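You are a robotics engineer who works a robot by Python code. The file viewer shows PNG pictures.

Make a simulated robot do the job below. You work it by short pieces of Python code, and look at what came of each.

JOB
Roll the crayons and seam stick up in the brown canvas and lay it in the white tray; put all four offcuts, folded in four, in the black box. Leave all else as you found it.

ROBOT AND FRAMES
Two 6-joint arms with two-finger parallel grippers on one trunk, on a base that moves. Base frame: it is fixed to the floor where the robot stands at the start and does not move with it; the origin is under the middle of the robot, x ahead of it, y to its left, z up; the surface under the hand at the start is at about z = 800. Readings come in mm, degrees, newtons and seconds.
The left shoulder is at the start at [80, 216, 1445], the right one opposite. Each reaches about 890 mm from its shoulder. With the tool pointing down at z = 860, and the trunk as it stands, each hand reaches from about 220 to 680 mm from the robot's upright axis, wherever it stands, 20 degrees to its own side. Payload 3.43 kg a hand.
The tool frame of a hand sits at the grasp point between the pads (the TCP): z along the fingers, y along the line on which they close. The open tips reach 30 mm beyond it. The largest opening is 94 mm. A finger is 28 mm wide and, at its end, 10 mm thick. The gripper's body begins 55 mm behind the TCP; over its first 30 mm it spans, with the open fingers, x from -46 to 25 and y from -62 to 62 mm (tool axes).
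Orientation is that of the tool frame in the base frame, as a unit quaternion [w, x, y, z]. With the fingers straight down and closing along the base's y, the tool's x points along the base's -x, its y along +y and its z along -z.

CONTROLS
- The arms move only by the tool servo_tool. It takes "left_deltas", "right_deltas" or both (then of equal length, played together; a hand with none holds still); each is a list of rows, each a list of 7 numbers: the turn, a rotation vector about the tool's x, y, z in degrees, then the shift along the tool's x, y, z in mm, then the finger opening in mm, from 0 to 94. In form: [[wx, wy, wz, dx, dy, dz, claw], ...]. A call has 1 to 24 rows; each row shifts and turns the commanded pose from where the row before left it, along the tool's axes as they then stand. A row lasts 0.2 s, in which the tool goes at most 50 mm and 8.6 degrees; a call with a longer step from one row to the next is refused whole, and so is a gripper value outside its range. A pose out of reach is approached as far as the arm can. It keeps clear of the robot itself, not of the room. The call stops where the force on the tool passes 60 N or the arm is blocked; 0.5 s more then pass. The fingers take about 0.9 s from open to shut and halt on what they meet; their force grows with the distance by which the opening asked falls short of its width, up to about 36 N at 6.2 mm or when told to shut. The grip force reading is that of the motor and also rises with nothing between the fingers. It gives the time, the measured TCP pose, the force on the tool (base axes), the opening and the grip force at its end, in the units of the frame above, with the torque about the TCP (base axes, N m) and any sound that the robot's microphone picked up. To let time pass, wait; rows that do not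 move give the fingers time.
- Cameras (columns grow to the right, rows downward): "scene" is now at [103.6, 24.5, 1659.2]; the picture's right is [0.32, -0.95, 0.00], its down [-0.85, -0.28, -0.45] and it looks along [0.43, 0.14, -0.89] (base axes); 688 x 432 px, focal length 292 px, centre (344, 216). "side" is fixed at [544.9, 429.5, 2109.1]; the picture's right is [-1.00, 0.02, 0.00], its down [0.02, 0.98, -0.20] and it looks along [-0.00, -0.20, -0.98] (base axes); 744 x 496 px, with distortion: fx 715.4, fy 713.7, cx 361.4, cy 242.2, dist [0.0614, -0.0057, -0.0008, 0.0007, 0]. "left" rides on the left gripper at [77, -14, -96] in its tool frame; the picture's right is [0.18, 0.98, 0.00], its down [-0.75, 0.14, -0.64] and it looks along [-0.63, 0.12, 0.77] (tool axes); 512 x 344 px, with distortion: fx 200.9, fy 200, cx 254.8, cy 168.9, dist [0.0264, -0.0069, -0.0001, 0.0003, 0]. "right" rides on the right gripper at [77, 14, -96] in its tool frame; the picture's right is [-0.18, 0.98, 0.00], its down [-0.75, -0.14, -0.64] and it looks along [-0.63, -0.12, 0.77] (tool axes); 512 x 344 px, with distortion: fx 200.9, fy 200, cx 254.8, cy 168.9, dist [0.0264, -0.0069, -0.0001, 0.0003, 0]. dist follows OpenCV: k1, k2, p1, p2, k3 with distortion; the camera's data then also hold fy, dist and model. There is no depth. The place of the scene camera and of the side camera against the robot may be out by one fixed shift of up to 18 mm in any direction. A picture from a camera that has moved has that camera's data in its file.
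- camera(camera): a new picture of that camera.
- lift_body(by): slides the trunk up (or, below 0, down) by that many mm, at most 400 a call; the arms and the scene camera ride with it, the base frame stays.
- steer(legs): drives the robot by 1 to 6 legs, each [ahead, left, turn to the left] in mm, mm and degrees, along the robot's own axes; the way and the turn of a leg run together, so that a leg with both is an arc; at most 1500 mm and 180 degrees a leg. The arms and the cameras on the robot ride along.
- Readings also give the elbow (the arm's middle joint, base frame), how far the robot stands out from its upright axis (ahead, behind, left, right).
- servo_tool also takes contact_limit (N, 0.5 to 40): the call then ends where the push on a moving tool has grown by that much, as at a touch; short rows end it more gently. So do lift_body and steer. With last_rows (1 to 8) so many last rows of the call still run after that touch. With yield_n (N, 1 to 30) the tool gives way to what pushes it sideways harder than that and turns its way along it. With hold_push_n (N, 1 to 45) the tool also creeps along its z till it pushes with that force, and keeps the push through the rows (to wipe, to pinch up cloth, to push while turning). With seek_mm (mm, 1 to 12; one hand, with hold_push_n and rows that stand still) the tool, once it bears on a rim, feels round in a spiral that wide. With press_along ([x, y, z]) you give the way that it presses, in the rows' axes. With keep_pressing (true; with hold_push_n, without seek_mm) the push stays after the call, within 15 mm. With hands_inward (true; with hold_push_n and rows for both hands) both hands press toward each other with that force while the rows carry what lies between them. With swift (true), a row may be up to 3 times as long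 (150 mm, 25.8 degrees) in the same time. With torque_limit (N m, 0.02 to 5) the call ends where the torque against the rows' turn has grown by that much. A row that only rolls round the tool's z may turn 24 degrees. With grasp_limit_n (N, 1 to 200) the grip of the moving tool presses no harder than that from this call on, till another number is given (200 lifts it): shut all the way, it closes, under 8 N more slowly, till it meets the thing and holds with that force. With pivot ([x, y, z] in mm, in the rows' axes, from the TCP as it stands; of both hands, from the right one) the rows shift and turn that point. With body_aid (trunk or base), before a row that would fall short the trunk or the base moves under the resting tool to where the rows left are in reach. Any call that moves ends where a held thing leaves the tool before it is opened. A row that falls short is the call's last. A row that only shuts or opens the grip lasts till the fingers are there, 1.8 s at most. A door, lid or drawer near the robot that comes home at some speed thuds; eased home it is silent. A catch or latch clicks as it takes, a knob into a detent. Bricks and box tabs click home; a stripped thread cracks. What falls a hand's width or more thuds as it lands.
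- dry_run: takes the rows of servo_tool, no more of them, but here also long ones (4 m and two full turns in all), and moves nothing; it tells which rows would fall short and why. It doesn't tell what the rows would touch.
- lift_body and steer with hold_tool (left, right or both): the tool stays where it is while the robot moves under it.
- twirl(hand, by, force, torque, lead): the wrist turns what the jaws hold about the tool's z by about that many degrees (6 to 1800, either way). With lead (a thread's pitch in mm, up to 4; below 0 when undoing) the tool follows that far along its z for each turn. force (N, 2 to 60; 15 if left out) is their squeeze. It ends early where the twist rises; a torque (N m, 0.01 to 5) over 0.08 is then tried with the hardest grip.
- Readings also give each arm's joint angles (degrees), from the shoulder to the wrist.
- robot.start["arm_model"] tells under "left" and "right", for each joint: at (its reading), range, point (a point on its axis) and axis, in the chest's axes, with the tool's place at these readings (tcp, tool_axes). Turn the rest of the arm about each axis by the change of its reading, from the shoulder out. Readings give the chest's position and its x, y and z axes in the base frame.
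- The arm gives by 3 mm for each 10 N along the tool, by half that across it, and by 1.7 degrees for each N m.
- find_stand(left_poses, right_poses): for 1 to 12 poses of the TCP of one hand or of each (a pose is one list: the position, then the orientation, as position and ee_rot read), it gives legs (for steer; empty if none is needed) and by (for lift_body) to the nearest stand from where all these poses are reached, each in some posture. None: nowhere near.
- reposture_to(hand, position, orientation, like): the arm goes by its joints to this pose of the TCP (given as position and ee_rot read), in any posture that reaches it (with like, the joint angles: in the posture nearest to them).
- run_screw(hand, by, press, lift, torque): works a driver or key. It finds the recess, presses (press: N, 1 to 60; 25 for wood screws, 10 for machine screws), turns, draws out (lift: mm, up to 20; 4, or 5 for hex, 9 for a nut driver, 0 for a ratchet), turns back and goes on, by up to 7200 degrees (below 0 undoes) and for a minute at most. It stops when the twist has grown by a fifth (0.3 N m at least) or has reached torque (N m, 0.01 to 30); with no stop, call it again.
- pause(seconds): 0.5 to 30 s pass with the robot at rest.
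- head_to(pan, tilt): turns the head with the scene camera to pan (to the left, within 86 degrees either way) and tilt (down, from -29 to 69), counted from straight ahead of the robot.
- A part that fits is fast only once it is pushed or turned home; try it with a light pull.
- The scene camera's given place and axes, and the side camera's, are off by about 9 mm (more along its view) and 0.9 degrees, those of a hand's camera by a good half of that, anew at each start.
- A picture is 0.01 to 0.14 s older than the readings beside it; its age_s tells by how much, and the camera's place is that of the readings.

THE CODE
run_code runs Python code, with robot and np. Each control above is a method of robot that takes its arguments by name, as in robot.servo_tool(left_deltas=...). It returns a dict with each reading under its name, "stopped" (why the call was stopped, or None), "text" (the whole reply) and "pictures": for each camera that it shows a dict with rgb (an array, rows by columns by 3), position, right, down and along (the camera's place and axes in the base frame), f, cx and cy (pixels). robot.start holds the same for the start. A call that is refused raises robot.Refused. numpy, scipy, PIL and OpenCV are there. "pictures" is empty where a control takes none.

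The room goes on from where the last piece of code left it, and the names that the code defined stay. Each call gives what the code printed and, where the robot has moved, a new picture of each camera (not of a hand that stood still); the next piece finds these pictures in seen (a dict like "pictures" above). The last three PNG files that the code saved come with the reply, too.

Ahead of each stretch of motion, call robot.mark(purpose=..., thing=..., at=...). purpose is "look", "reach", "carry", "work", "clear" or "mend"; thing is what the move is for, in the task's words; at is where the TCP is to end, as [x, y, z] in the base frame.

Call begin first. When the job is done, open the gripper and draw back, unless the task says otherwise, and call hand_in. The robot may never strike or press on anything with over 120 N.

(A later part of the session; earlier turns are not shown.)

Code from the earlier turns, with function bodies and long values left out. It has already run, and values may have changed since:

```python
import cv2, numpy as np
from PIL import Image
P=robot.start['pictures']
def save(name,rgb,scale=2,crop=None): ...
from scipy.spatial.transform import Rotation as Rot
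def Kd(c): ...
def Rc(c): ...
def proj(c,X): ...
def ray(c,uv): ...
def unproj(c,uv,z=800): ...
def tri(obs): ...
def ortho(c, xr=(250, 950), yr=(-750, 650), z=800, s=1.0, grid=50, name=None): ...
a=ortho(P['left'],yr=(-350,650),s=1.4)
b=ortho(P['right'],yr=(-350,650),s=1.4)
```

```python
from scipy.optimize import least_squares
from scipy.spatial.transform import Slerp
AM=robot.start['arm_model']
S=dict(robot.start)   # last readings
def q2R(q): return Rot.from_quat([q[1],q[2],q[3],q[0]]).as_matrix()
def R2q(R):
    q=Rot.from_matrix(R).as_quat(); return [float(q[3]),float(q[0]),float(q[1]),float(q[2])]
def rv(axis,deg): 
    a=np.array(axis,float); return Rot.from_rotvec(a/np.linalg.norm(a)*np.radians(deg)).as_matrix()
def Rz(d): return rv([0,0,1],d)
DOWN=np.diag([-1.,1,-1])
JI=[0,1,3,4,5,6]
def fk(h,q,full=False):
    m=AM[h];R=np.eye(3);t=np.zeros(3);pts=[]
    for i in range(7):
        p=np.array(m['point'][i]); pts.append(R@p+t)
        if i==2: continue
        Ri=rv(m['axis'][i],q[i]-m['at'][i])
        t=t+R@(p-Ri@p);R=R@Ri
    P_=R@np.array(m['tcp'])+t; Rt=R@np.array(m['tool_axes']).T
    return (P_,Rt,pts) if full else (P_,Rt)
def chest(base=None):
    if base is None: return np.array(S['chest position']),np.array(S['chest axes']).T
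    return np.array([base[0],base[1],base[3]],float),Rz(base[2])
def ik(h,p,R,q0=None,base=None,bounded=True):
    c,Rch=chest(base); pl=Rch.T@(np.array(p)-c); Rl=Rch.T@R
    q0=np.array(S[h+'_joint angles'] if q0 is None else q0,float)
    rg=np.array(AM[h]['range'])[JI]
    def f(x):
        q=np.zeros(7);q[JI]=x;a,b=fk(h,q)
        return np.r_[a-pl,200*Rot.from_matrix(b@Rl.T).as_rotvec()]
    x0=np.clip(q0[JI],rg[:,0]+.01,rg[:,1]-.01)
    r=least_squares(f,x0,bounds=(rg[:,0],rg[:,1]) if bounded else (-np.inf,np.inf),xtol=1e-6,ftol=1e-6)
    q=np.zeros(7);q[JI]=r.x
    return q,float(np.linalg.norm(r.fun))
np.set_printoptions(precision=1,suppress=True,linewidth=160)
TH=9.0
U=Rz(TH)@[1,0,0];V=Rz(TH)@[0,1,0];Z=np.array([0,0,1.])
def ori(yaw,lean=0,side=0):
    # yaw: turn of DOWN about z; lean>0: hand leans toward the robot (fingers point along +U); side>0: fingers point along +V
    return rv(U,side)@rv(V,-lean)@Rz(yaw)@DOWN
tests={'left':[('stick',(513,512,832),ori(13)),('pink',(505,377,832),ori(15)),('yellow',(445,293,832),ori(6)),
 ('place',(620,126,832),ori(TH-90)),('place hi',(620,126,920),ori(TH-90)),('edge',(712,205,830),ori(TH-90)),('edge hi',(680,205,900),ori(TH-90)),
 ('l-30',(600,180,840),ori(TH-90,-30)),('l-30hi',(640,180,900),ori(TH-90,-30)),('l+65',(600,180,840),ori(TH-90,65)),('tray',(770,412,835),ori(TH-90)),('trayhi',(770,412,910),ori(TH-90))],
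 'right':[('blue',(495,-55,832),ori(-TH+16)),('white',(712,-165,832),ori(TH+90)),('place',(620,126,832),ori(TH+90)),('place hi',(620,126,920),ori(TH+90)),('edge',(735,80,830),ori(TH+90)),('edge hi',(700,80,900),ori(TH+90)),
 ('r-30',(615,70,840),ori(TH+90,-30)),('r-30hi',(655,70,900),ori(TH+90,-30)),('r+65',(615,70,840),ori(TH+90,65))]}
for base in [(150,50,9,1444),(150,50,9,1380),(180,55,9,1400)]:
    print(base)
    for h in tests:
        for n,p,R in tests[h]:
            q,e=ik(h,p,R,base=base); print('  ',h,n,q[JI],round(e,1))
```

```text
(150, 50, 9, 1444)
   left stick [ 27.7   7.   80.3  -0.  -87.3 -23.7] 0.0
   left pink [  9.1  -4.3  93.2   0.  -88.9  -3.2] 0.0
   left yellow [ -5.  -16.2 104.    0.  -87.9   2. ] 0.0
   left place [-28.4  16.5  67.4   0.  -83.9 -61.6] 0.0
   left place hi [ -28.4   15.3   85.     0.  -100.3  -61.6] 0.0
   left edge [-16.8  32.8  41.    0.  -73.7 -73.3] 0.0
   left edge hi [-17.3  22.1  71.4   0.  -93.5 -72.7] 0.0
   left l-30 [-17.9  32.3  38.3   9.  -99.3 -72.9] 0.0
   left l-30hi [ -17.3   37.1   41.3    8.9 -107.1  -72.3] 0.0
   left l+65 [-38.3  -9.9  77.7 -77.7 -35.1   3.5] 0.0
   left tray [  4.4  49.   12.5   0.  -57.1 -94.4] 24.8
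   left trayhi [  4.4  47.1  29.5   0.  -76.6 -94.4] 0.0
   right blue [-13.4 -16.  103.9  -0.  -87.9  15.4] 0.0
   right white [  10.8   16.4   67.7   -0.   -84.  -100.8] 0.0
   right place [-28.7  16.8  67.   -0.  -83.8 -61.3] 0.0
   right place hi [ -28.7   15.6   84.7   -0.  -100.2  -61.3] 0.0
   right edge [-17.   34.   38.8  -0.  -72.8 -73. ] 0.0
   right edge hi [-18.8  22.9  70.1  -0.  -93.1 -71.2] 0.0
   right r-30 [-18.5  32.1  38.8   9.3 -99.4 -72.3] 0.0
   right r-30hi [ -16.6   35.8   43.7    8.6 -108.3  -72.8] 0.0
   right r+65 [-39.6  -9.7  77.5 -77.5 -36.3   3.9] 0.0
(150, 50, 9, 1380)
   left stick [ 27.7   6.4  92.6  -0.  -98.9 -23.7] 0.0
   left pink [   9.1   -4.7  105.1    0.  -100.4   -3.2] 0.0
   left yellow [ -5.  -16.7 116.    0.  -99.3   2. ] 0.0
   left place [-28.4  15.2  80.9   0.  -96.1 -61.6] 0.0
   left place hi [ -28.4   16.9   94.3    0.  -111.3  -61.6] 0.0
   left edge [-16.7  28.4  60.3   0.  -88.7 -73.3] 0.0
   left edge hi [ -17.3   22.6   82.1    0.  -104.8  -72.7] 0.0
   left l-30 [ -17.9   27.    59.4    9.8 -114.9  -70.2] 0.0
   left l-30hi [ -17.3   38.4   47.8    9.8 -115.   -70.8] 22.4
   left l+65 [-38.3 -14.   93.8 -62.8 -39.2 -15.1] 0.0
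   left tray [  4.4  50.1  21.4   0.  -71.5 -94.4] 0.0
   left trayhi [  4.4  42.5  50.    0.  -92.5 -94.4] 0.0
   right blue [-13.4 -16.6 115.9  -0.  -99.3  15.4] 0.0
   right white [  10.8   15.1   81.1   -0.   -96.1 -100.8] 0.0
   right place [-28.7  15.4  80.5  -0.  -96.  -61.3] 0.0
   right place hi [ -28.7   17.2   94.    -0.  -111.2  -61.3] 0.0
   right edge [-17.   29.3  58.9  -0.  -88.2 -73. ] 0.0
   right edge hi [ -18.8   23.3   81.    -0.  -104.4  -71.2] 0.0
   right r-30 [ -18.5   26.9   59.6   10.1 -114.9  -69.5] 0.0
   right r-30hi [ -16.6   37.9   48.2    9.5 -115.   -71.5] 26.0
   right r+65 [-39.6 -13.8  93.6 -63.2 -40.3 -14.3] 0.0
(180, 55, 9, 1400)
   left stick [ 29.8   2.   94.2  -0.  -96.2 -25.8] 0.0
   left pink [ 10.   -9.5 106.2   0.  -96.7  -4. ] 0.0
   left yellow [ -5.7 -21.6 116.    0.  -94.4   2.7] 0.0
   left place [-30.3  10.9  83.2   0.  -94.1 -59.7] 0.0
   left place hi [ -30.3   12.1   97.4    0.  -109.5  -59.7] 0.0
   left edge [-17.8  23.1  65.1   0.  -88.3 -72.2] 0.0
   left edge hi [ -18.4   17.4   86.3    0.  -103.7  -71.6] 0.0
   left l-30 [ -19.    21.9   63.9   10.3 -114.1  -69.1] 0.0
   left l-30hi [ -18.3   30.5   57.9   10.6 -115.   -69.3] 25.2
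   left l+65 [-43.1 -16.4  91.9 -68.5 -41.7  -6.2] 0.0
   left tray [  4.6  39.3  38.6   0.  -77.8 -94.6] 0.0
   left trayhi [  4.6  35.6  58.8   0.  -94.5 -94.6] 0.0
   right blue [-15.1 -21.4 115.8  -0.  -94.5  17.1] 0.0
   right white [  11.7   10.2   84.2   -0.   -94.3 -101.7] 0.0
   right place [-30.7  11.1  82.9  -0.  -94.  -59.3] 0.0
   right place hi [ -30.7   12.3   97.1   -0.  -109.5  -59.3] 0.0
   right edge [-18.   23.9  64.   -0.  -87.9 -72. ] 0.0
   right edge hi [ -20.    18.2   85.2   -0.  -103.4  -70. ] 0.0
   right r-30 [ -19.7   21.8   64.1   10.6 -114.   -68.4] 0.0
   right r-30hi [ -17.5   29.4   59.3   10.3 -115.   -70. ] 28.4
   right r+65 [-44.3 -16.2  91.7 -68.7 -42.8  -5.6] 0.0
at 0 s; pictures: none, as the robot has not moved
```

```python
LOG=[]; PICS=[dict(P)]
def upd(r,show=True):
    for k,v in r.items():
        if k not in('pictures',): S[k]=v
    if r.get('pictures'): PICS.append(r['pictures'])
    LOG.append({k:v for k,v in r.items() if k!='pictures'})
    if show:
        s='t=%.1f stop=%s'%(r.get('clock',-1),r.get('stopped'))
        for h in('left','right'):
            s+='\n  %s p=%s F=%s open=%.1f gf=%.1f'%(h,np.array(S[h+'_position']),np.array(S[h+'_contact_force']),S[h+'_opening'],S[h+'_grip_force'])
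        print(s)
        for l in r['text'].split('\n'):
            if not any(l.startswith(a) for a in('clock','left_','right_','trunk travel','robot x','stands out','chest','head pan')): print('   >',l)
    return r
def pose(h): return np.array(S[h+'_position'],float),q2R(S[h+'_ee_rot'])
G={'left':94.,'right':94.}
def ang(R1,R2): return np.degrees(np.linalg.norm(Rot.from_matrix(R1.T@R2).as_rotvec()))
def slerp(R1,R2,t): return R1@Rot.from_rotvec(t*Rot.from_matrix(R1.T@R2).as_rotvec()).as_matrix()
def line(a,p,R=None,g=None,v=40,w=8,n=None):
    p0,R0,g0=a; p=np.array(p,float); R=R0 if R is None else R; g=g0 if g is None else g
    n=n or max(1,int(np.ceil(max(np.linalg.norm(p-p0)/v,ang(R0,R)/w))))
    return [(p0+(p-p0)*t,slerp(R0,R,t),g0+(g-g0)*t) for t in np.arange(1,n+1)/n]
def curve(a,ctrl,R=None,g=None,v=42,w=8,n=None,rs=(0,1),gs=(0,1),ease=True):
    # Bezier through control points; turn over the share rs of the way, fingers over gs
    p0,R0,g0=a; R=R0 if R is None else R; g=g0 if g is None else g
    C=np.array([p0]+[np.array(c,float) for c in ctrl]); T=np.linspace(0,1,200)
    from math import comb
    k=len(C)-1; B=sum(comb(k,i)*((1-T)**(k-i)*T**i)[:,None]*C[i] for i in range(k+1))
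    L=np.r_[0,np.cumsum(np.linalg.norm(np.diff(B,axis=0),axis=1))]+T*1e-6
    def make(n):
        out=[]
        for t in np.arange(1,n+1)/n:
            s=(0.5*t+0.5*(1-np.cos(np.pi*t))/2) if ease else t
            p=np.array([np.interp(s*L[-1],L,B[:,j]) for j in range(3)])
            out.append((p,slerp(R0,R,np.clip((t-rs[0])/(rs[1]-rs[0]),0,1)),g0+(g-g0)*np.clip((t-gs[0])/(gs[1]-gs[0]),0,1)))
        return out
    if n: return make(n)
    n=max(2,int(np.ceil(max(L[-1]/v*(1.28 if ease else 1),ang(R0,R)/w/(rs[1]-rs[0])))))
    return make(n)
def cur(h): return (*pose(h),G[h])
def rows_of(a,tr):
    out=[];p0,R0=a[0],a[1]
    for p,R,g in tr:
        out.append([float(x) for x in (*np.degrees(Rot.from_matrix(R0.T@R).as_rotvec()),*(R0.T@(p-p0)),min(94,max(0,g)))]); p0,R0=p,R
    return out
def check(h,tr,step=1):
    q=None;worst=0;jump=0;qs=[]
    q=np.array(S[h+'_joint angles'])
    for p,R,g in tr[::step]+[tr[-1]]:
        q2,e=ik(h,p,R,q);worst=max(worst,e);jump=max(jump,np.abs(q2-q).max());q=q2;qs.append(q)
    qs=np.array(qs)
    print('check',h,'n',len(tr),'err %.1f jump %.0f'%(worst,jump),'end',q[JI],'J6min %.0f'%qs[:,5].min());return worst
def run(left=None,right=None,show=True,start=None,**kw):
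    tr={h:list(t) for h,t in(('left',left),('right',right)) if t}
    n=max(len(t) for t in tr.values())
    for h in tr: tr[h]+= [tr[h][-1]]*(n-len(tr[h]))
    rows={h:rows_of((start or {}).get(h) or cur(h),tr[h]) for h in tr}
    k=int(np.ceil(n/24)); m=int(np.ceil(n/k))
    for i in range(0,n,m):
        r=robot.servo_tool(**{h+'_deltas':rows[h][i:i+m] for h in tr},**kw)
        for h in tr: G[h]=rows[h][i:i+m][-1][6]
        last=(i+m>=n) or r['stopped']
        upd(r,show and last)
        if r['stopped']: break
    if show:
        for h in tr:
            p,R=pose(h); print('  err',h,p-tr[h][-1][0],'%.1f deg'%ang(R,tr[h][-1][1]))
    return r
def mark(purpose,thing,at): robot.mark(purpose=purpose,thing=thing,at=[float(x) for x in at])
def cam(n): return robot.camera(camera=n)['pictures'][n]
mark('reach','seam stick',[558,546,982])
r=upd(robot.steer(legs=[[172,41,9]]))
print(r['text'])
```

```text
t=2.4 stop=None
  left p=[553.2 544.1 983.3] F=[-1.4 -0.5  1. ] open=94.0 gf=0.1
  right p=[ 710.   102.4 1031.8] F=[0.5 0.6 1. ] open=94.0 gf=0.1
clock: 2.4
left_position: [553.2, 544.1, 983.3]
left_ee_rot: [0.001, -0.078, 0.997, 0.0]
left_contact_force: [-1.4, -0.5, 1.0]
left_torque: [-0.02, -0.14, -0.06]
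left_opening: 94.0
left_grip_force: 0.1
left_joint angles: [28.8, 14.3, 0.0, 97.9, 0.0, -112.1, -28.7]
left_elbow: [310.0, 356.0, 1102.0]
right_position: [710.0, 102.4, 1031.8]
right_ee_rot: [0.0, -0.078, 0.997, 0.0]
right_contact_force: [0.5, 0.6, 1.0]
right_torque: [0.06, 0.09, -0.19]
right_opening: 94.0
right_grip_force: 0.1
right_joint angles: [-21.0, 26.6, 0.0, 88.2, 0.0, -114.8, 21.0]
right_elbow: [448.0, -49.0, 1137.0]
trunk travel left (down, up): [-776.0, 64.0]
robot x, y, heading: [165.3, 50.7, 8.9]
stands out: [600.0, 340.0, 490.0, 360.0]
chest position: [164.8, 52.9, 1444.3]
chest axes: [[0.9877, 0.1565, 0.0009], [-0.1565, 0.9877, 0.0005], [-0.0008, -0.0006, 1.0]]
head pan, tilt: [18.4, 62.9]
at 2 s; pictures: scene, right, left, side
```

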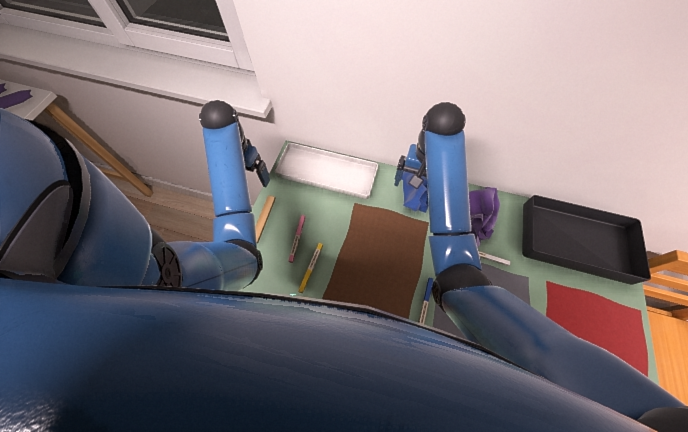

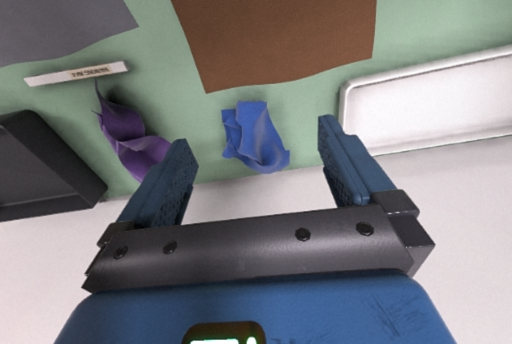

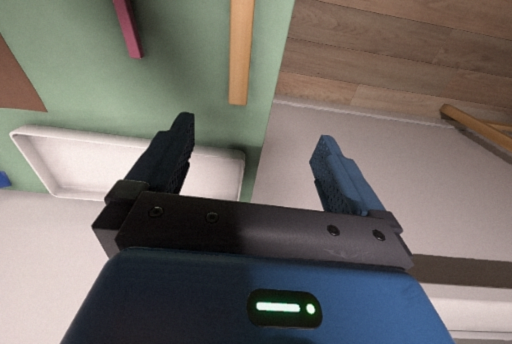

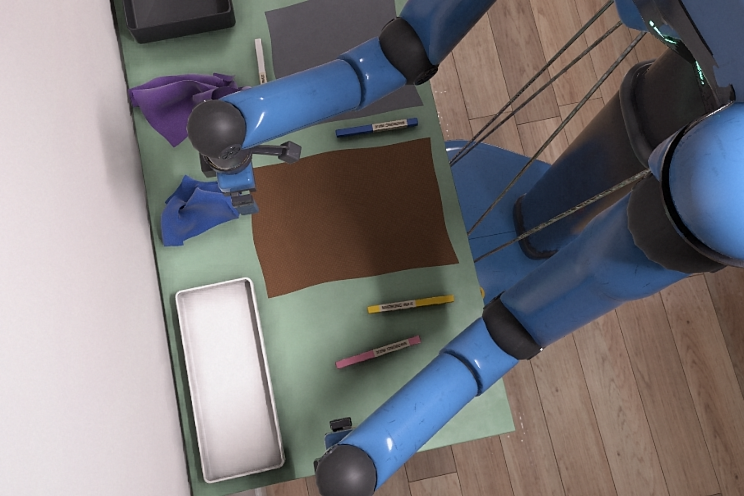

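```python
P0=PICS[0];P1=dict(seen)
def refine(c,uv,w=4):
    g=cv2.cvtColor(c['rgb'].astype(np.uint8),cv2.COLOR_RGB2LAB).astype(np.float32)
    g=(g[...,1]*2+g[...,0]*0.7)
    p=np.array(uv,np.float32).reshape(-1,1,2)
    return cv2.cornerSubPix(np.ascontiguousarray(g),p,(w,w),(-1,-1),(3,40,.01)).reshape(2)
obs=[('cFL','s0',(269,297)),('cFR','s0',(246,170)),('cNL','s0',(458,263)),('cNR','s0',(430,138)),('gFL','s0',(292,131)),('gNL','s0',(422,105)),('gFR','s0',(265,12)),('tNL','s0',(514,430)),
('cFL','h0',(328,161)),('cNL','h0',(309,253)),('cNR','h0',(389,264)),('gFL','h0',(413,195)),('gNL','h0',(412,267)),('gFR','h0',(489,202)),('gNR','h0',(498,276)),('rFL','h0',(505,202)),('rFR','h0',(584,214)),('rNL','h0',(509,277)),('rNR','h0',(599,292)),
('cFL','r0',(441,126)),('cFR','r0',(300,164)),('gFL','r0',(257,133)),('gNR','r0',(15,38)),('rFL','r0',(128,180)),('rFR','r0',(42,202)),('rNL','r0',(3,51)),
('cFL','l0',(0,0)),('cFR','l0',(26,188)),
('cFL','r1',(373,56)),('cFR','r1',(206,93)),('gFL','r1',(137,27)),('cFL','l1',(47,111)),
('cFL','h1',(354,203)),('cFR','h1',(430,222)),('gFR','h1',(527,277)),('rFL','h1',(547,282)),('rFR','h1',(641,308))]
obs=[o for o in obs if o[2]!=(0,0) and o[:2]!=('cFR','h1')]
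CM={'s0':P0['side'],'h0':P0['scene'],'r0':P0['right'],'l0':P0['left'],'h1':P1['scene'],'r1':P1['right'],'l1':P1['left']}
tiles=[];OB=[]
for n,k,uv in obs:
    c=CM[k];p=refine(c,uv,3);OB.append((n,k,p))
    M=np.array([[8,0,64-8*uv[0]],[0,8,64-8*uv[1]]],float)
    t=cv2.warpAffine(c['rgb'],M,(128,128),flags=cv2.INTER_CUBIC)
    q=M@[p[0],p[1],1];cv2.drawMarker(t,(int(q[0]),int(q[1])),(255,255,0),0,12);cv2.putText(t,n+k,(2,12),0,.45,(0,0,255),1);tiles.append(t)
while len(tiles)%9: tiles.append(np.zeros((128,128,3),np.uint8))
Image.fromarray(np.vstack([np.hstack(tiles[i:i+9]) for i in range(0,len(tiles),9)])).save('t.png')
```

```text
at 2 s; pictures: t.png
```

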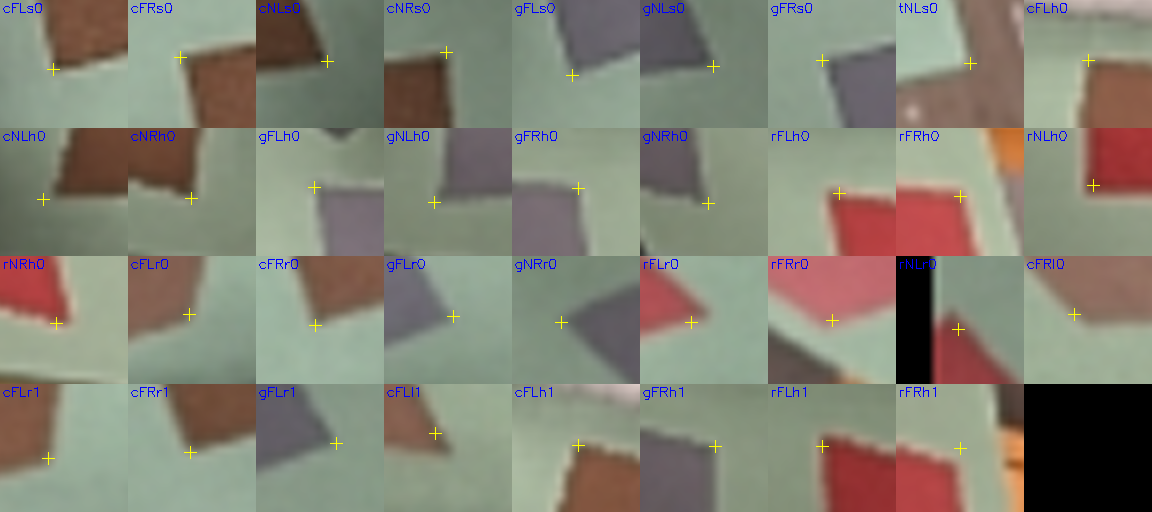

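```python
loc=[(53,69),(55,57),(70,61),(63,55),(61,75),(72,66),(55,61),(74,64),(64,60),(52,69),(65,70),(59,60),(55,73),(66,60),(66,75),(58,65),(68,63),(62,67),(72,70),(68,63),(58,68),(69,60),(51,66),(71,61),(60,72),(54,55),(56,68),(54,79),(62,68),(79,59),(70,70),(66,61),(75,62),(53,49),(62,80)]
assert len(loc)==len(obs)
OB=[(n,k,np.array(uv)+(np.array(l)-64)/8) for (n,k,uv),l in zip(obs,loc)]
f25=lambda x,y:np.array([(x+.5)/2.5-.5,(y+.5)/2.5-.5]); fs=lambda x,y:np.array([100+(x+.5)/2.2-.5,(y+.5)/2.2-.5])
OB+=[('+stF','l0',f25(750.5,419.5)),('+pkF','l0',f25(567,375.5)),('+ylF','l0',f25(401,264)),('+stF','s0',fs(504,972)),('+pkF','s0',fs(521,801)),('+ylF','s0',fs(589,681)),
('+blF','s0',fs(519,292)),('+blF','r0',f25(630,220)),('+whL','s0',fs(369,250)),('+whL','r0',f25(612,398)),('+stF','l1',np.array([237.5,104.5])),('+pkF','l1',np.array([134.5,57.5])),('+whL','r1',np.array([125,66.]))]
grp={'s':0,'h':1,'r':2,'l':3}
def adj(c,x):
    R=Rc(c); R2=Rot.from_rotvec(np.radians(x[3:6])).as_matrix()@R
    d=dict(c); d['position']=np.array(c['position'])+R.T@x[:3]; d['right'],d['down'],d['along']=R2; return d
def ball(h,r):
    return np.array(r[h+'_position'])-205*q2R(r[h+'_ee_rot'])[:,2]
known=[]
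def BA():
    names=sorted({o[0] for o in OB})
    X0=[unproj(CM[[o for o in OB if o[0]==n][0][1]],[o for o in OB if o[0]==n][0][2])[0,:2] for n in names]
    sig=np.array([[11,11,14,.6,.6,.6],[11,11,14,.6,.6,.6],[3,3,4,.35,.35,.35],[3,3,4,.35,.35,.35]]).ravel()
    def f(x):
        C=x[:24].reshape(4,6);zt=x[24];X=x[25:].reshape(-1,2);out=[]
        for n,k,uv in OB:
            p=np.r_[X[names.index(n)],zt+(12 if n[0]=='+' else 1)]
            out+=list((proj(adj(CM[k],C[grp[k[0]]]),p)[0]-uv)/.5)
        for p,k,uv,s in known: out+=list((proj(adj(CM[k],C[grp[k[0]]]),p)[0]-uv)/s)
        return np.r_[out,x[:24]/sig,(zt-ZP[0])/ZP[1]]
    r=least_squares(f,np.r_[np.zeros(24),800,np.ravel(X0)],loss='soft_l1')
    print('rms',np.sqrt(np.mean(r.fun**2)),'zt',r.x[24]); print(r.x[:24].reshape(4,6).round(2))
    return r.x[:24].reshape(4,6),r.x[24],dict(zip(names,r.x[25:].reshape(-1,2)))
ZP=(800,15)
CAL,ZT,PT=BA()
for n in PT: print(n,PT[n])
def fix(name,c): return adj(c,CAL[{'side':0,'scene':1,'right':2,'left':3}[name]])
for r_,Pp in((robot.start,P0),(S,P1)):
    for h in('left','right'): print(h,proj(fix('side',Pp['side']),ball(h,r_)),proj(fix('scene',Pp['scene']),ball(h,r_)))
save('a.png',P1['left']['rgb'],4,(80,0,330,200))
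save('b.png',P1['side']['rgb'],4,(280,270,530,496))
```

```text
rms 0.5195451977307867 zt 791.436384711353
[[  4.6   7.6 -14.   -0.   -0.3   0. ]
 [  7.   18.2  -5.5   0.1  -0.2  -0.4]
 [  2.2  -0.7   2.7  -0.1   0.1   0.2]
 [ -2.5   0.6  -3.2  -0.1  -0.6  -0.3]]
+blF [570.8 -45.2]
+pkF [577.9 399. ]
+stF [592.7 533.2]
+whL [702.5 -85.7]
+ylF [518.3 300.4]
cFL [703.  273.3]
cFR [747.2  21.6]
cNL [344.1 215.2]
cNR [387.7 -35.2]
gFL [656.7 -51. ]
gFR [ 710.1 -306.8]
gNL [ 398.2 -100.8]
gNR [ 451.5 -356.6]
rFL [ 722.7 -355.6]
rFR [ 757.1 -612. ]
rNL [ 460.5 -386.1]
rNR [ 496.1 -642.7]
tNL [259.6 521.9]
left [[419.5 372.8]] [[216.8 116.3]]
right [[344.5  24.6]] [[441.  120.2]]
left [[349.4 472.9]] [[216.6 116.4]]
right [[220.4 125.7]] [[440.9 120.2]]
at 2 s; pictures: a.png, b.png
```

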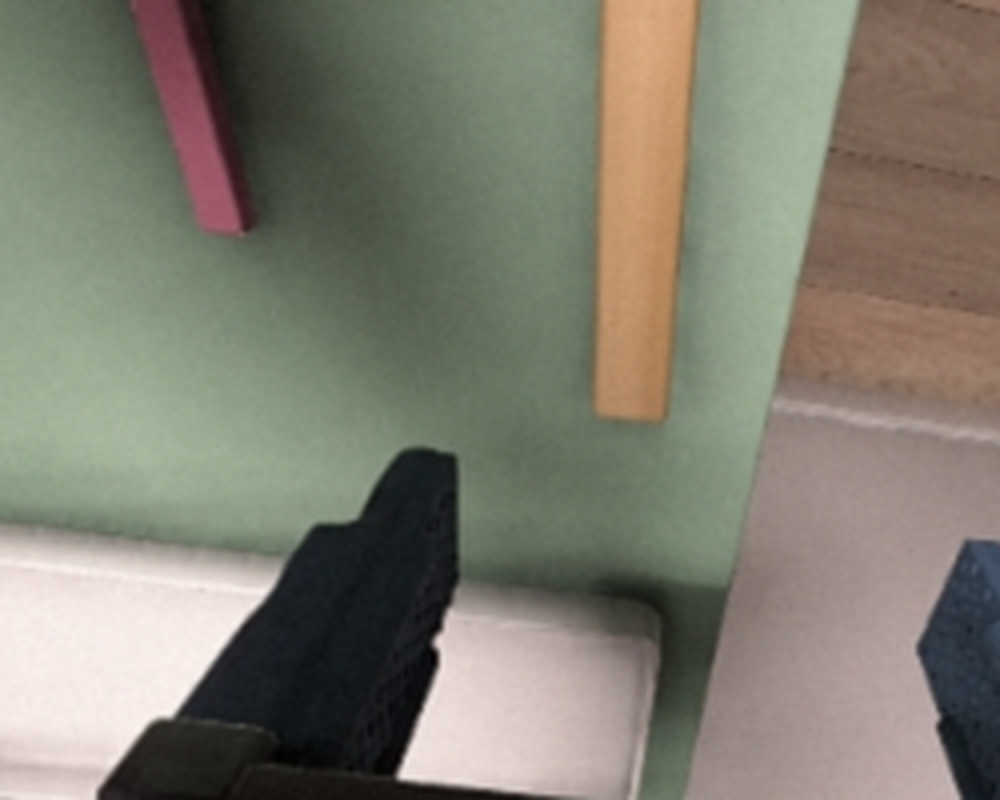

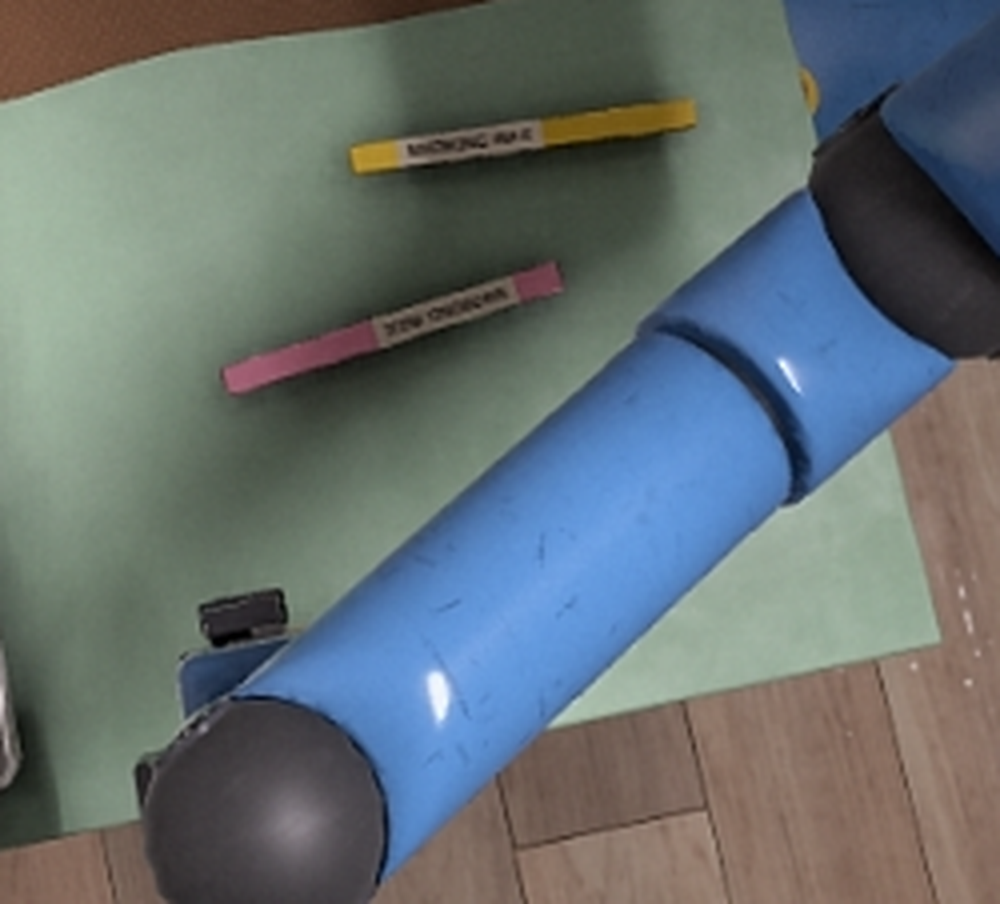

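```python
CM['s1']=P1['side']
known=[(ball('left',robot.start),'s0',(416,375),1),(ball('right',robot.start),'s0',(341,26.3),1),(ball('left',S),'s1',(346,474.5),1),(ball('right',S),'s1',(217,126),1)]
CAL,ZT,PT=BA()
cs=fix('side',P0['side']);cl=fix('left',P0['left'])
ends={'stick':(unproj(cl,[f25(780,157),f25(750.5,419.5)],ZT+12)),'pink':unproj(cl,[f25(505.5,90),f25(567,375.5)],ZT+12),
'pink2':unproj(cs,[(280+558/4-.4,270+277/4-.4),(280+226/4-.4,270+381/4-.4)],ZT+12),
'yellow':unproj(cs,[fs(778,656),fs(589,681)],ZT+12),'blue':unproj(cs,[fs(698,267),fs(519,292)],ZT+12),'white':unproj(cs,[fs(347,87),fs(369,250)],ZT+12)}
IT={}
for n,e in ends.items():
    d=e[1]-e[0];IT[n]=(e.mean(0),np.degrees(np.arctan2(d[1],d[0])));print(n,e.mean(0),'len %.0f'%np.linalg.norm(d),'yaw %.1f'%IT[n][1])
print('stick w',np.linalg.norm(np.diff(unproj(cl,[f25(755,158),f25(805,156)],ZT+12),axis=0)),'pink w',np.linalg.norm(np.diff(unproj(cl,[f25(492,92),f25(519,88)],ZT+12),axis=0)))
for n in PT: print(n,PT[n])
ortho(cs,xr=(300,980),yr=(-330,620),z=ZT,s=1.5,name='o.png')
```

```text
rms 0.5389363075359137 zt 792.5860076174698
[[ 13.5   3.8 -13.3   0.1  -0.   -0. ]
 [  6.2  19.6  -6.1   0.1  -0.2  -0.4]
 [  1.5  -1.8   0.8  -0.1   0.1   0.2]
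 [ -2.7  -0.3  -5.2  -0.2  -0.6  -0.3]]
stick [507.5 511.1 804.6] len 170 yaw 14.1
pink [498.5 377.3 804.6] len 159 yaw 15.6
pink2 [499.4 377.4 804.6] len 158 yaw 15.8
yellow [436.5 290.9 804.6] len 160 yaw 6.2
blue [489.4 -54.6 804.6] len 159 yaw 6.9
white [ 709.6 -164.5  804.6] len 156 yaw 97.1
stick w 24.723656826089776 pink w 12.716365432128613
+blF [568.4 -45.6]
+pkF [575.7 398. ]
+stF [590.5 532.1]
+whL [700.  -86.2]
+ylF [516.  299.6]
cFL [700.8 272.3]
cFR [744.8  20.9]
cNL [342.2 214.6]
cNR [385.7 -35.4]
gFL [654.4 -51.5]
gFR [ 707.6 -307. ]
gNL [ 396.3 -100.8]
gNR [ 449.  -356.5]
rFL [ 719.9 -355.7]
rFR [ 754.1 -611.9]
rNL [ 457.9 -386. ]
rNR [ 493.3 -642.3]
tNL [257.8 520.7]
at 2 s; pictures: o.png
```

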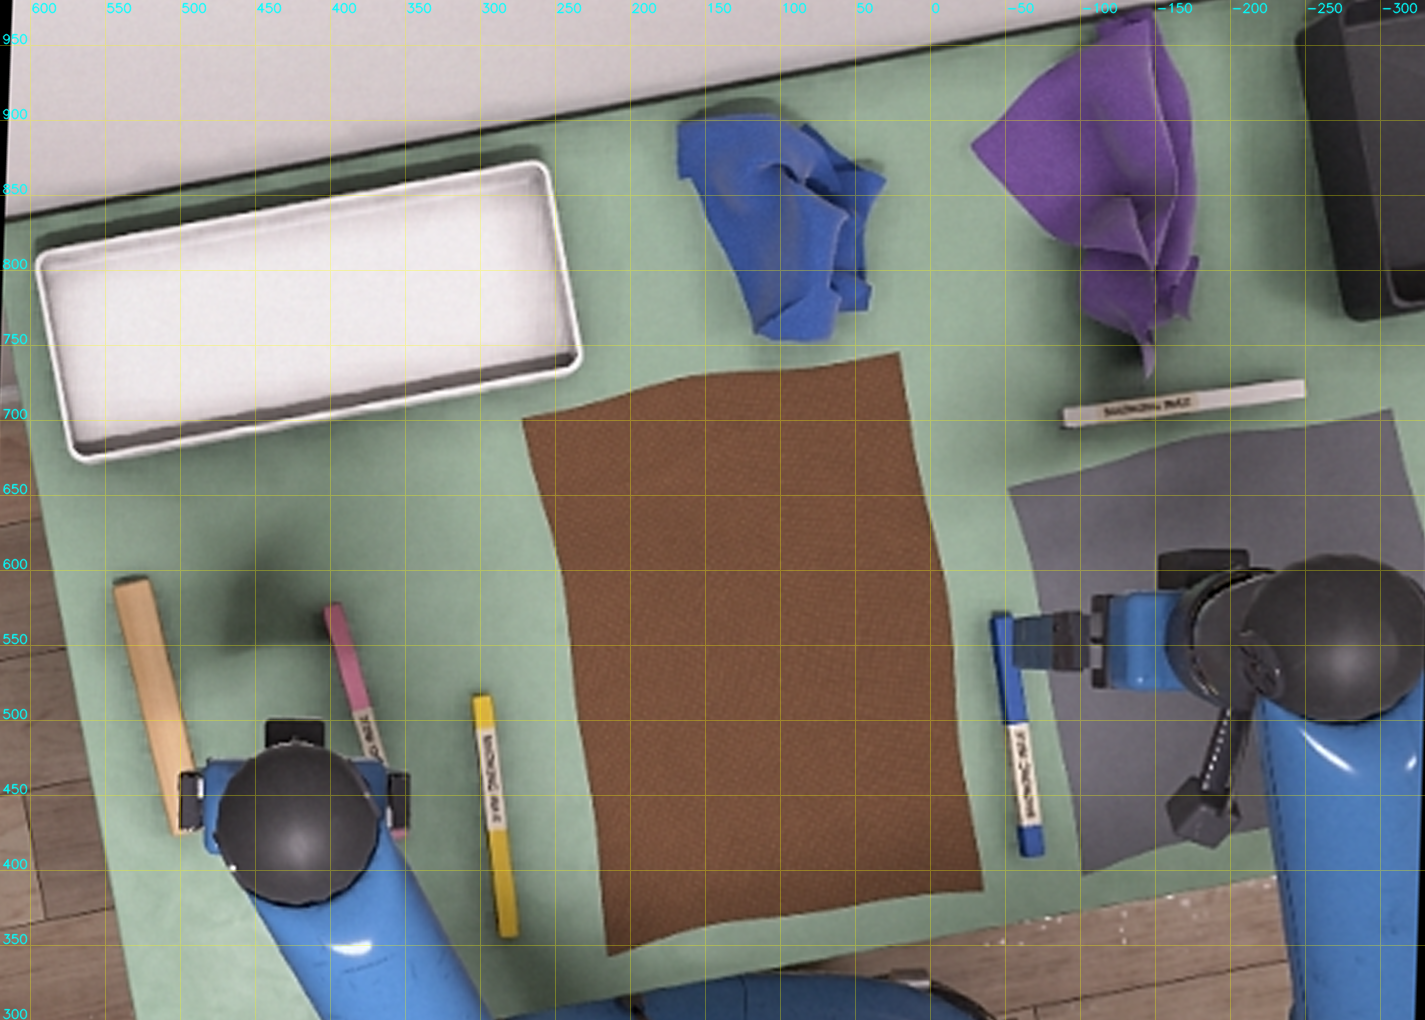

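```python
ps=np.array([507.5,511.1,850]);pw=np.array([709.6,-164.5,862])
tr_=curve(cur('right'),[[700,-120,1000],[705,-165,940],pw],ori(97.1),34,rs=(0,.9))
tl=curve(cur('left'),[[510,513,930],ps],ori(14.1),50,n=len(tr_))
check('left',tl);check('right',tr_)
mark('reach','seam stick and white crayon',ps)
run(tl,tr_)
```

```text
check left n 13 err 0.0 jump 2 end [ 29.    3.5  87.6  -0.  -91.2 -23.9] J6min -112
check right n 13 err 3.2 jump 12 end [ 11.3  12.4  78.5  -0.  -91.  -99.4] J6min -115
t=3.5 stop=None
  left p=[540.3 534.5 962.9] F=[-1.   0.4  0.2] open=84.0 gf=0.1
  right p=[ 710.2   51.  1020.2] F=[ 1.4  0.5 -0.9] open=80.0 gf=0.0
   > right hand out of reach, approached as far as the arm can: row 3 (row 3: joint 5 at its end (1 is at the shoulder); short by 9.0 mm and 3.0 degrees)
   > left joints allow a turn about the tool's z of: [140.0, -200.0]
   > right joints allow a turn about the tool's z of: [170.0, -160.0]
  err left [ 32.8  23.4 112.9] 3.8 deg
  err right [  0.6 215.5 158.2] 68.0 deg
at 3 s; pictures: scene, right, left, side
```

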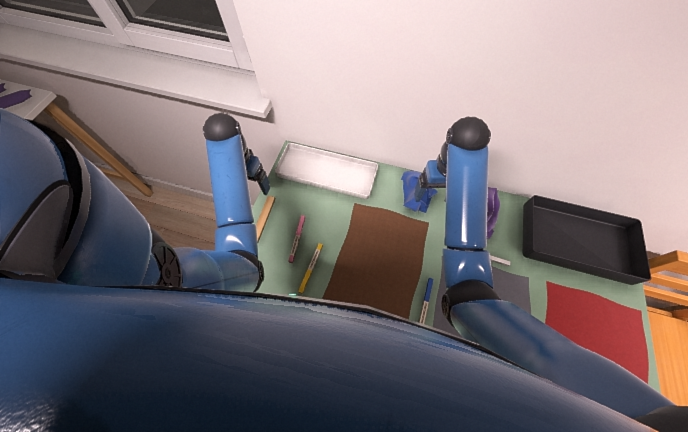

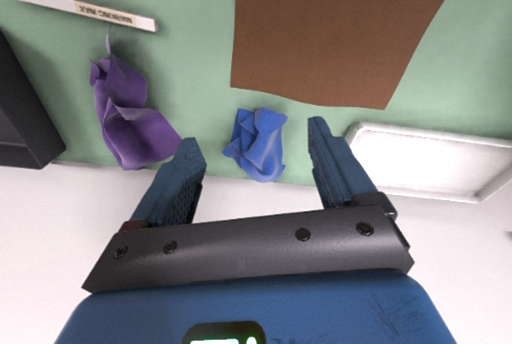

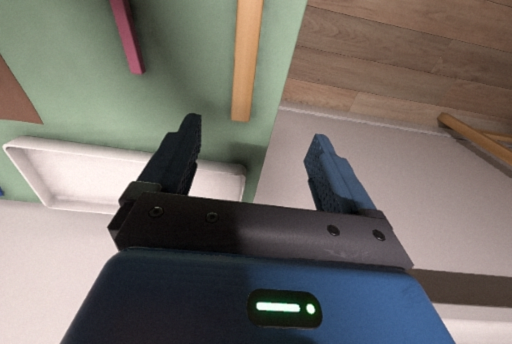

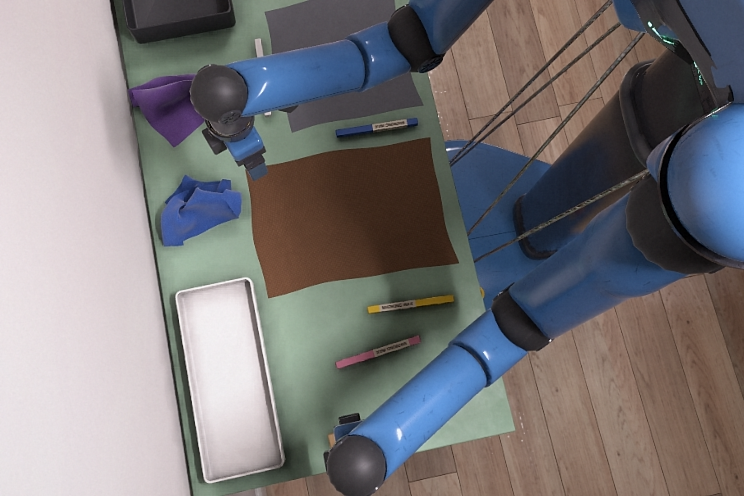

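```python
def check(h,tr,step=1,quiet=False):
    worst=0;jump=0;qs=[];q=np.array(S[h+'_joint angles'])
    for p,R,g in tr[::step]+[tr[-1]]:
        q2,e=ik(h,p,R,q);worst=max(worst,e);jump=max(jump,np.abs(q2-q).max());q=q2;qs.append(q)
    qs=np.array(qs)
    if not quiet or worst>1: print('check',h,'n',len(tr),'err %.1f jump %.0f'%(worst,jump),'end',q[JI],'J6min %.0f J4min %.0f'%(qs[:,5].min(),qs[:,3].min()))
    return worst
class Short(Exception): pass
def run(left=None,right=None,show=True,start=None,force=False,**kw):
    tr={h:list(t) for h,t in(('left',left),('right',right)) if t}
    n=max(len(t) for t in tr.values())
    for h in tr:
        if check(h,tr[h],quiet=True)>1.5 and not force: raise Short('plan out of reach '+h)
        tr[h]+= [tr[h][-1]]*(n-len(tr[h]))
    rows={h:rows_of((start or {}).get(h) or cur(h),tr[h]) for h in tr}
    for h in rows:
        a=np.array(rows[h])
        if not kw.get('swift'): assert np.linalg.norm(a[:,:3],axis=1).max()<=8.6 and np.linalg.norm(a[:,3:6],axis=1).max()<=50,(h,'step too long',np.linalg.norm(a[:,:3],axis=1).max(),np.linalg.norm(a[:,3:6],axis=1).max())
    k=int(np.ceil(n/24)); m=int(np.ceil(n/k))
    for i in range(0,n,m):
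        r=robot.servo_tool(**{h+'_deltas':rows[h][i:i+m] for h in tr},**kw)
        for h in tr: G[h]=rows[h][i:i+m][-1][6]
        short='out of reach' in r['text']
        bad=short or r['stopped']
        upd(r,bool(bad) or (show and i+m>=n))
        if short: raise Short('fell short')
        if r['stopped']:
            if not any(a in kw for a in('contact_limit','hold_push_n')): raise Short('stopped')
            break
    if show:
        for h in tr:
            p,R=pose(h); print('  err',h,p-tr[h][-1][0],'%.1f deg'%ang(R,tr[h][-1][1]))
    return r
G['left']=84;G['right']=80
tr_=curve(cur('right'),[[708,-60,960],[705,-165,940],pw],ori(97.1),34,rs=(0,.9))
tl=curve(cur('left'),[[510,513,930],ps],ori(14.1),50,n=len(tr_))
run(tl,tr_)
```

```text
t=6.0 stop=None
  left p=[507.  511.6 849.6] F=[-1.1  0.1  1.9] open=50.2 gf=0.1
  right p=[ 710.3 -165.2  862.8] F=[-1.1  1.3  1.7] open=34.0 gf=0.1
   > left joints allow a turn about the tool's z of: [140.0, -190.0]
   > right joints allow a turn about the tool's z of: [270.0, -70.0]
  err left [-0.5  0.5 -0.4] 0.4 deg
  err right [ 0.7 -0.7  0.8] 0.2 deg
at 6 s; pictures: scene, right, left, side
```

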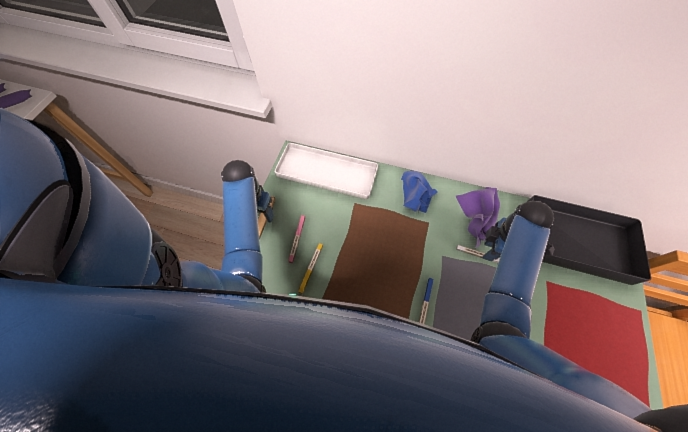

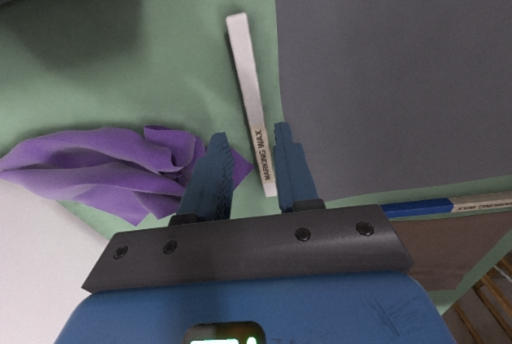

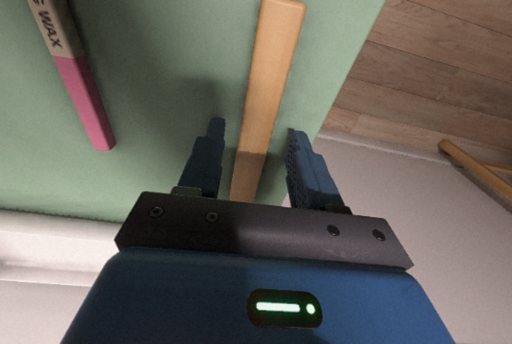

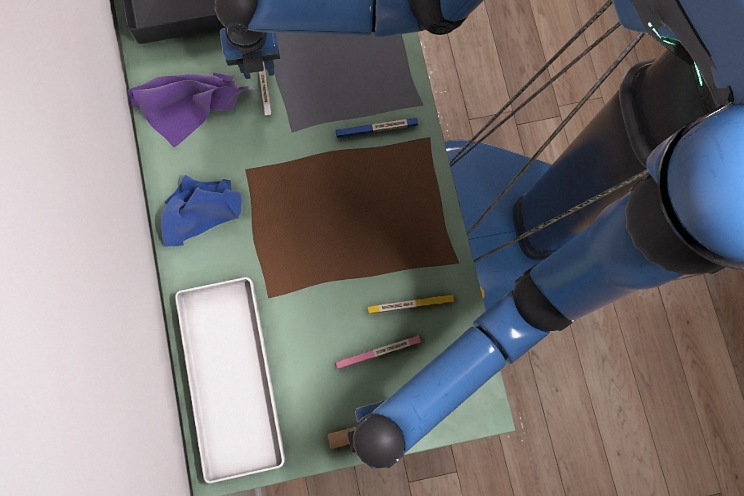

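```python
P2=dict(seen)
c=fix('left',P2['left']); print(unproj(c,[(261.5,0),(305,4),(230.5,200),(255,200),(94,149),(109,150)],ZT+12))
c=fix('right',P2['right']); print(unproj(c,[(225,17),(245,13),(265,196),(277,194)],ZT+12))
print('purple tip',tri([(fix('right',P2['right']),(253,167)),(fix('side',P2['side']),(254,89))]))
a=cur('left'); t=line(a,[507.5,511.1,834],ori(14.1),v=8); t+=line(t[-1],[507.5,511.1,814],v=2)
mark('reach','seam stick',[507.5,511.1,824])
r=run(left=t,contact_limit=6)
```

```text
[[431.5 480.7 804.6]
 [423.1 503.4 804.6]
 [593.5 521.4 804.6]
 [582.8 545.5 804.6]
 [578.6 393.  804.6]
 [574.6 404.4 804.6]]
[[ 722.4 -237.4  804.6]
 [ 710.3 -238.6  804.6]
 [ 702.9  -78.6  804.6]
 [ 689.7  -81.1  804.6]]
purple tip (array([ 718.1, -131.5,  819.1]), [array([-6.4,  1.1]), array([ 3. , -0.1])])
t=8.1 stop=stopped in row 7 (left hand): the force on the tool changed by as much as was asked; the commanded pose now lies on the row's line, as far along as the tool got
  left p=[508.5 511.  830.1] F=[-2.3  0.7  1.9] open=50.2 gf=0.1
  right p=[ 710.2 -165.   862.7] F=[ 0.8 -0.3  1.4] open=34.0 gf=0.1
   > left joints allow a turn about the tool's z of: [140.0, -190.0]
   > stopped in row 7 (left hand): the force on the tool changed by as much as was asked; the commanded pose now lies on the row's line, as far along as the tool got
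  err left [ 1.  -0.1 16.1] 0.2 deg
at 8 s; pictures: scene, left, side
```

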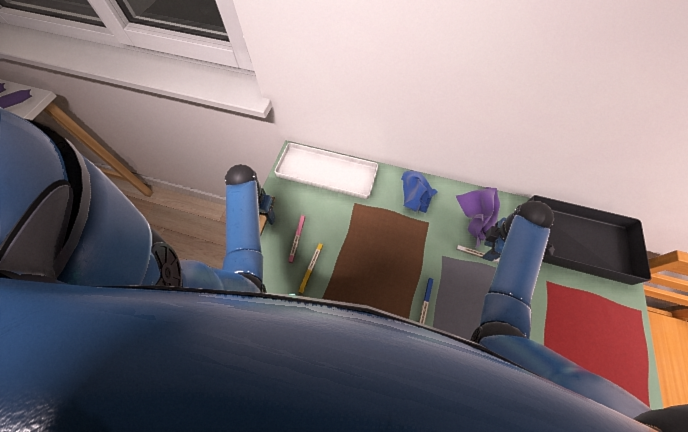

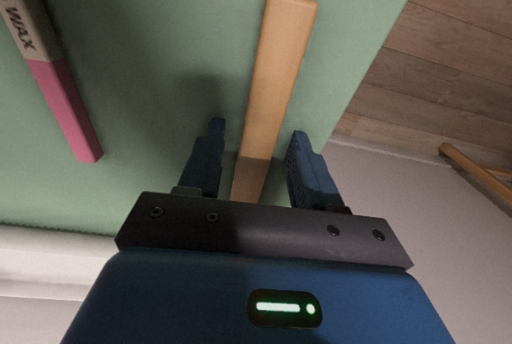

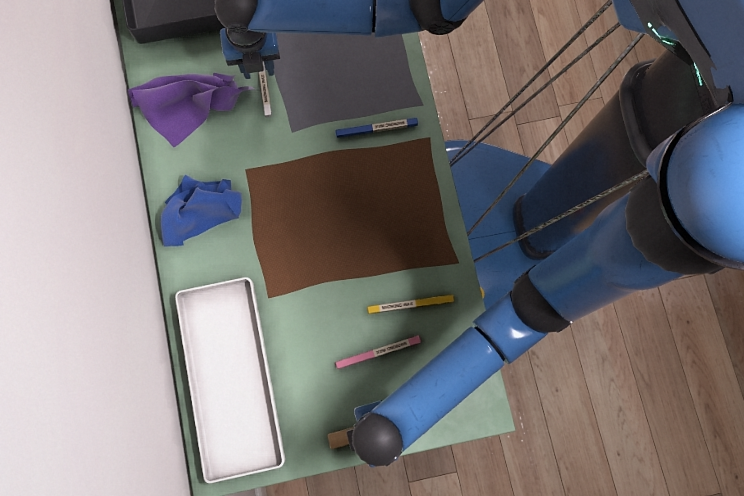

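```python
P3=dict(seen)
save('a.png',P2['left']['rgb'],4,(20,0,340,215))
save('b.png',P3['left']['rgb'],4,(20,0,340,215))
save('c.png',P2['right']['rgb'],4,(150,0,470,230))
ZP=(800,.5)
CAL,ZT,PT=BA()
```

```text
rms 0.6018220346823584 zt 799.8438336324532
[[  8.8   3.9 -14.5   0.1  -0.3   0. ]
 [  4.7  17.9  -9.5   0.1  -0.2  -0.5]
 [  3.1  -0.2  -5.5  -0.1   0.1   0.2]
 [ -2.8   1.6 -11.2  -0.1  -0.7  -0.4]]
at 8 s; pictures: a.png, b.png, c.png
```

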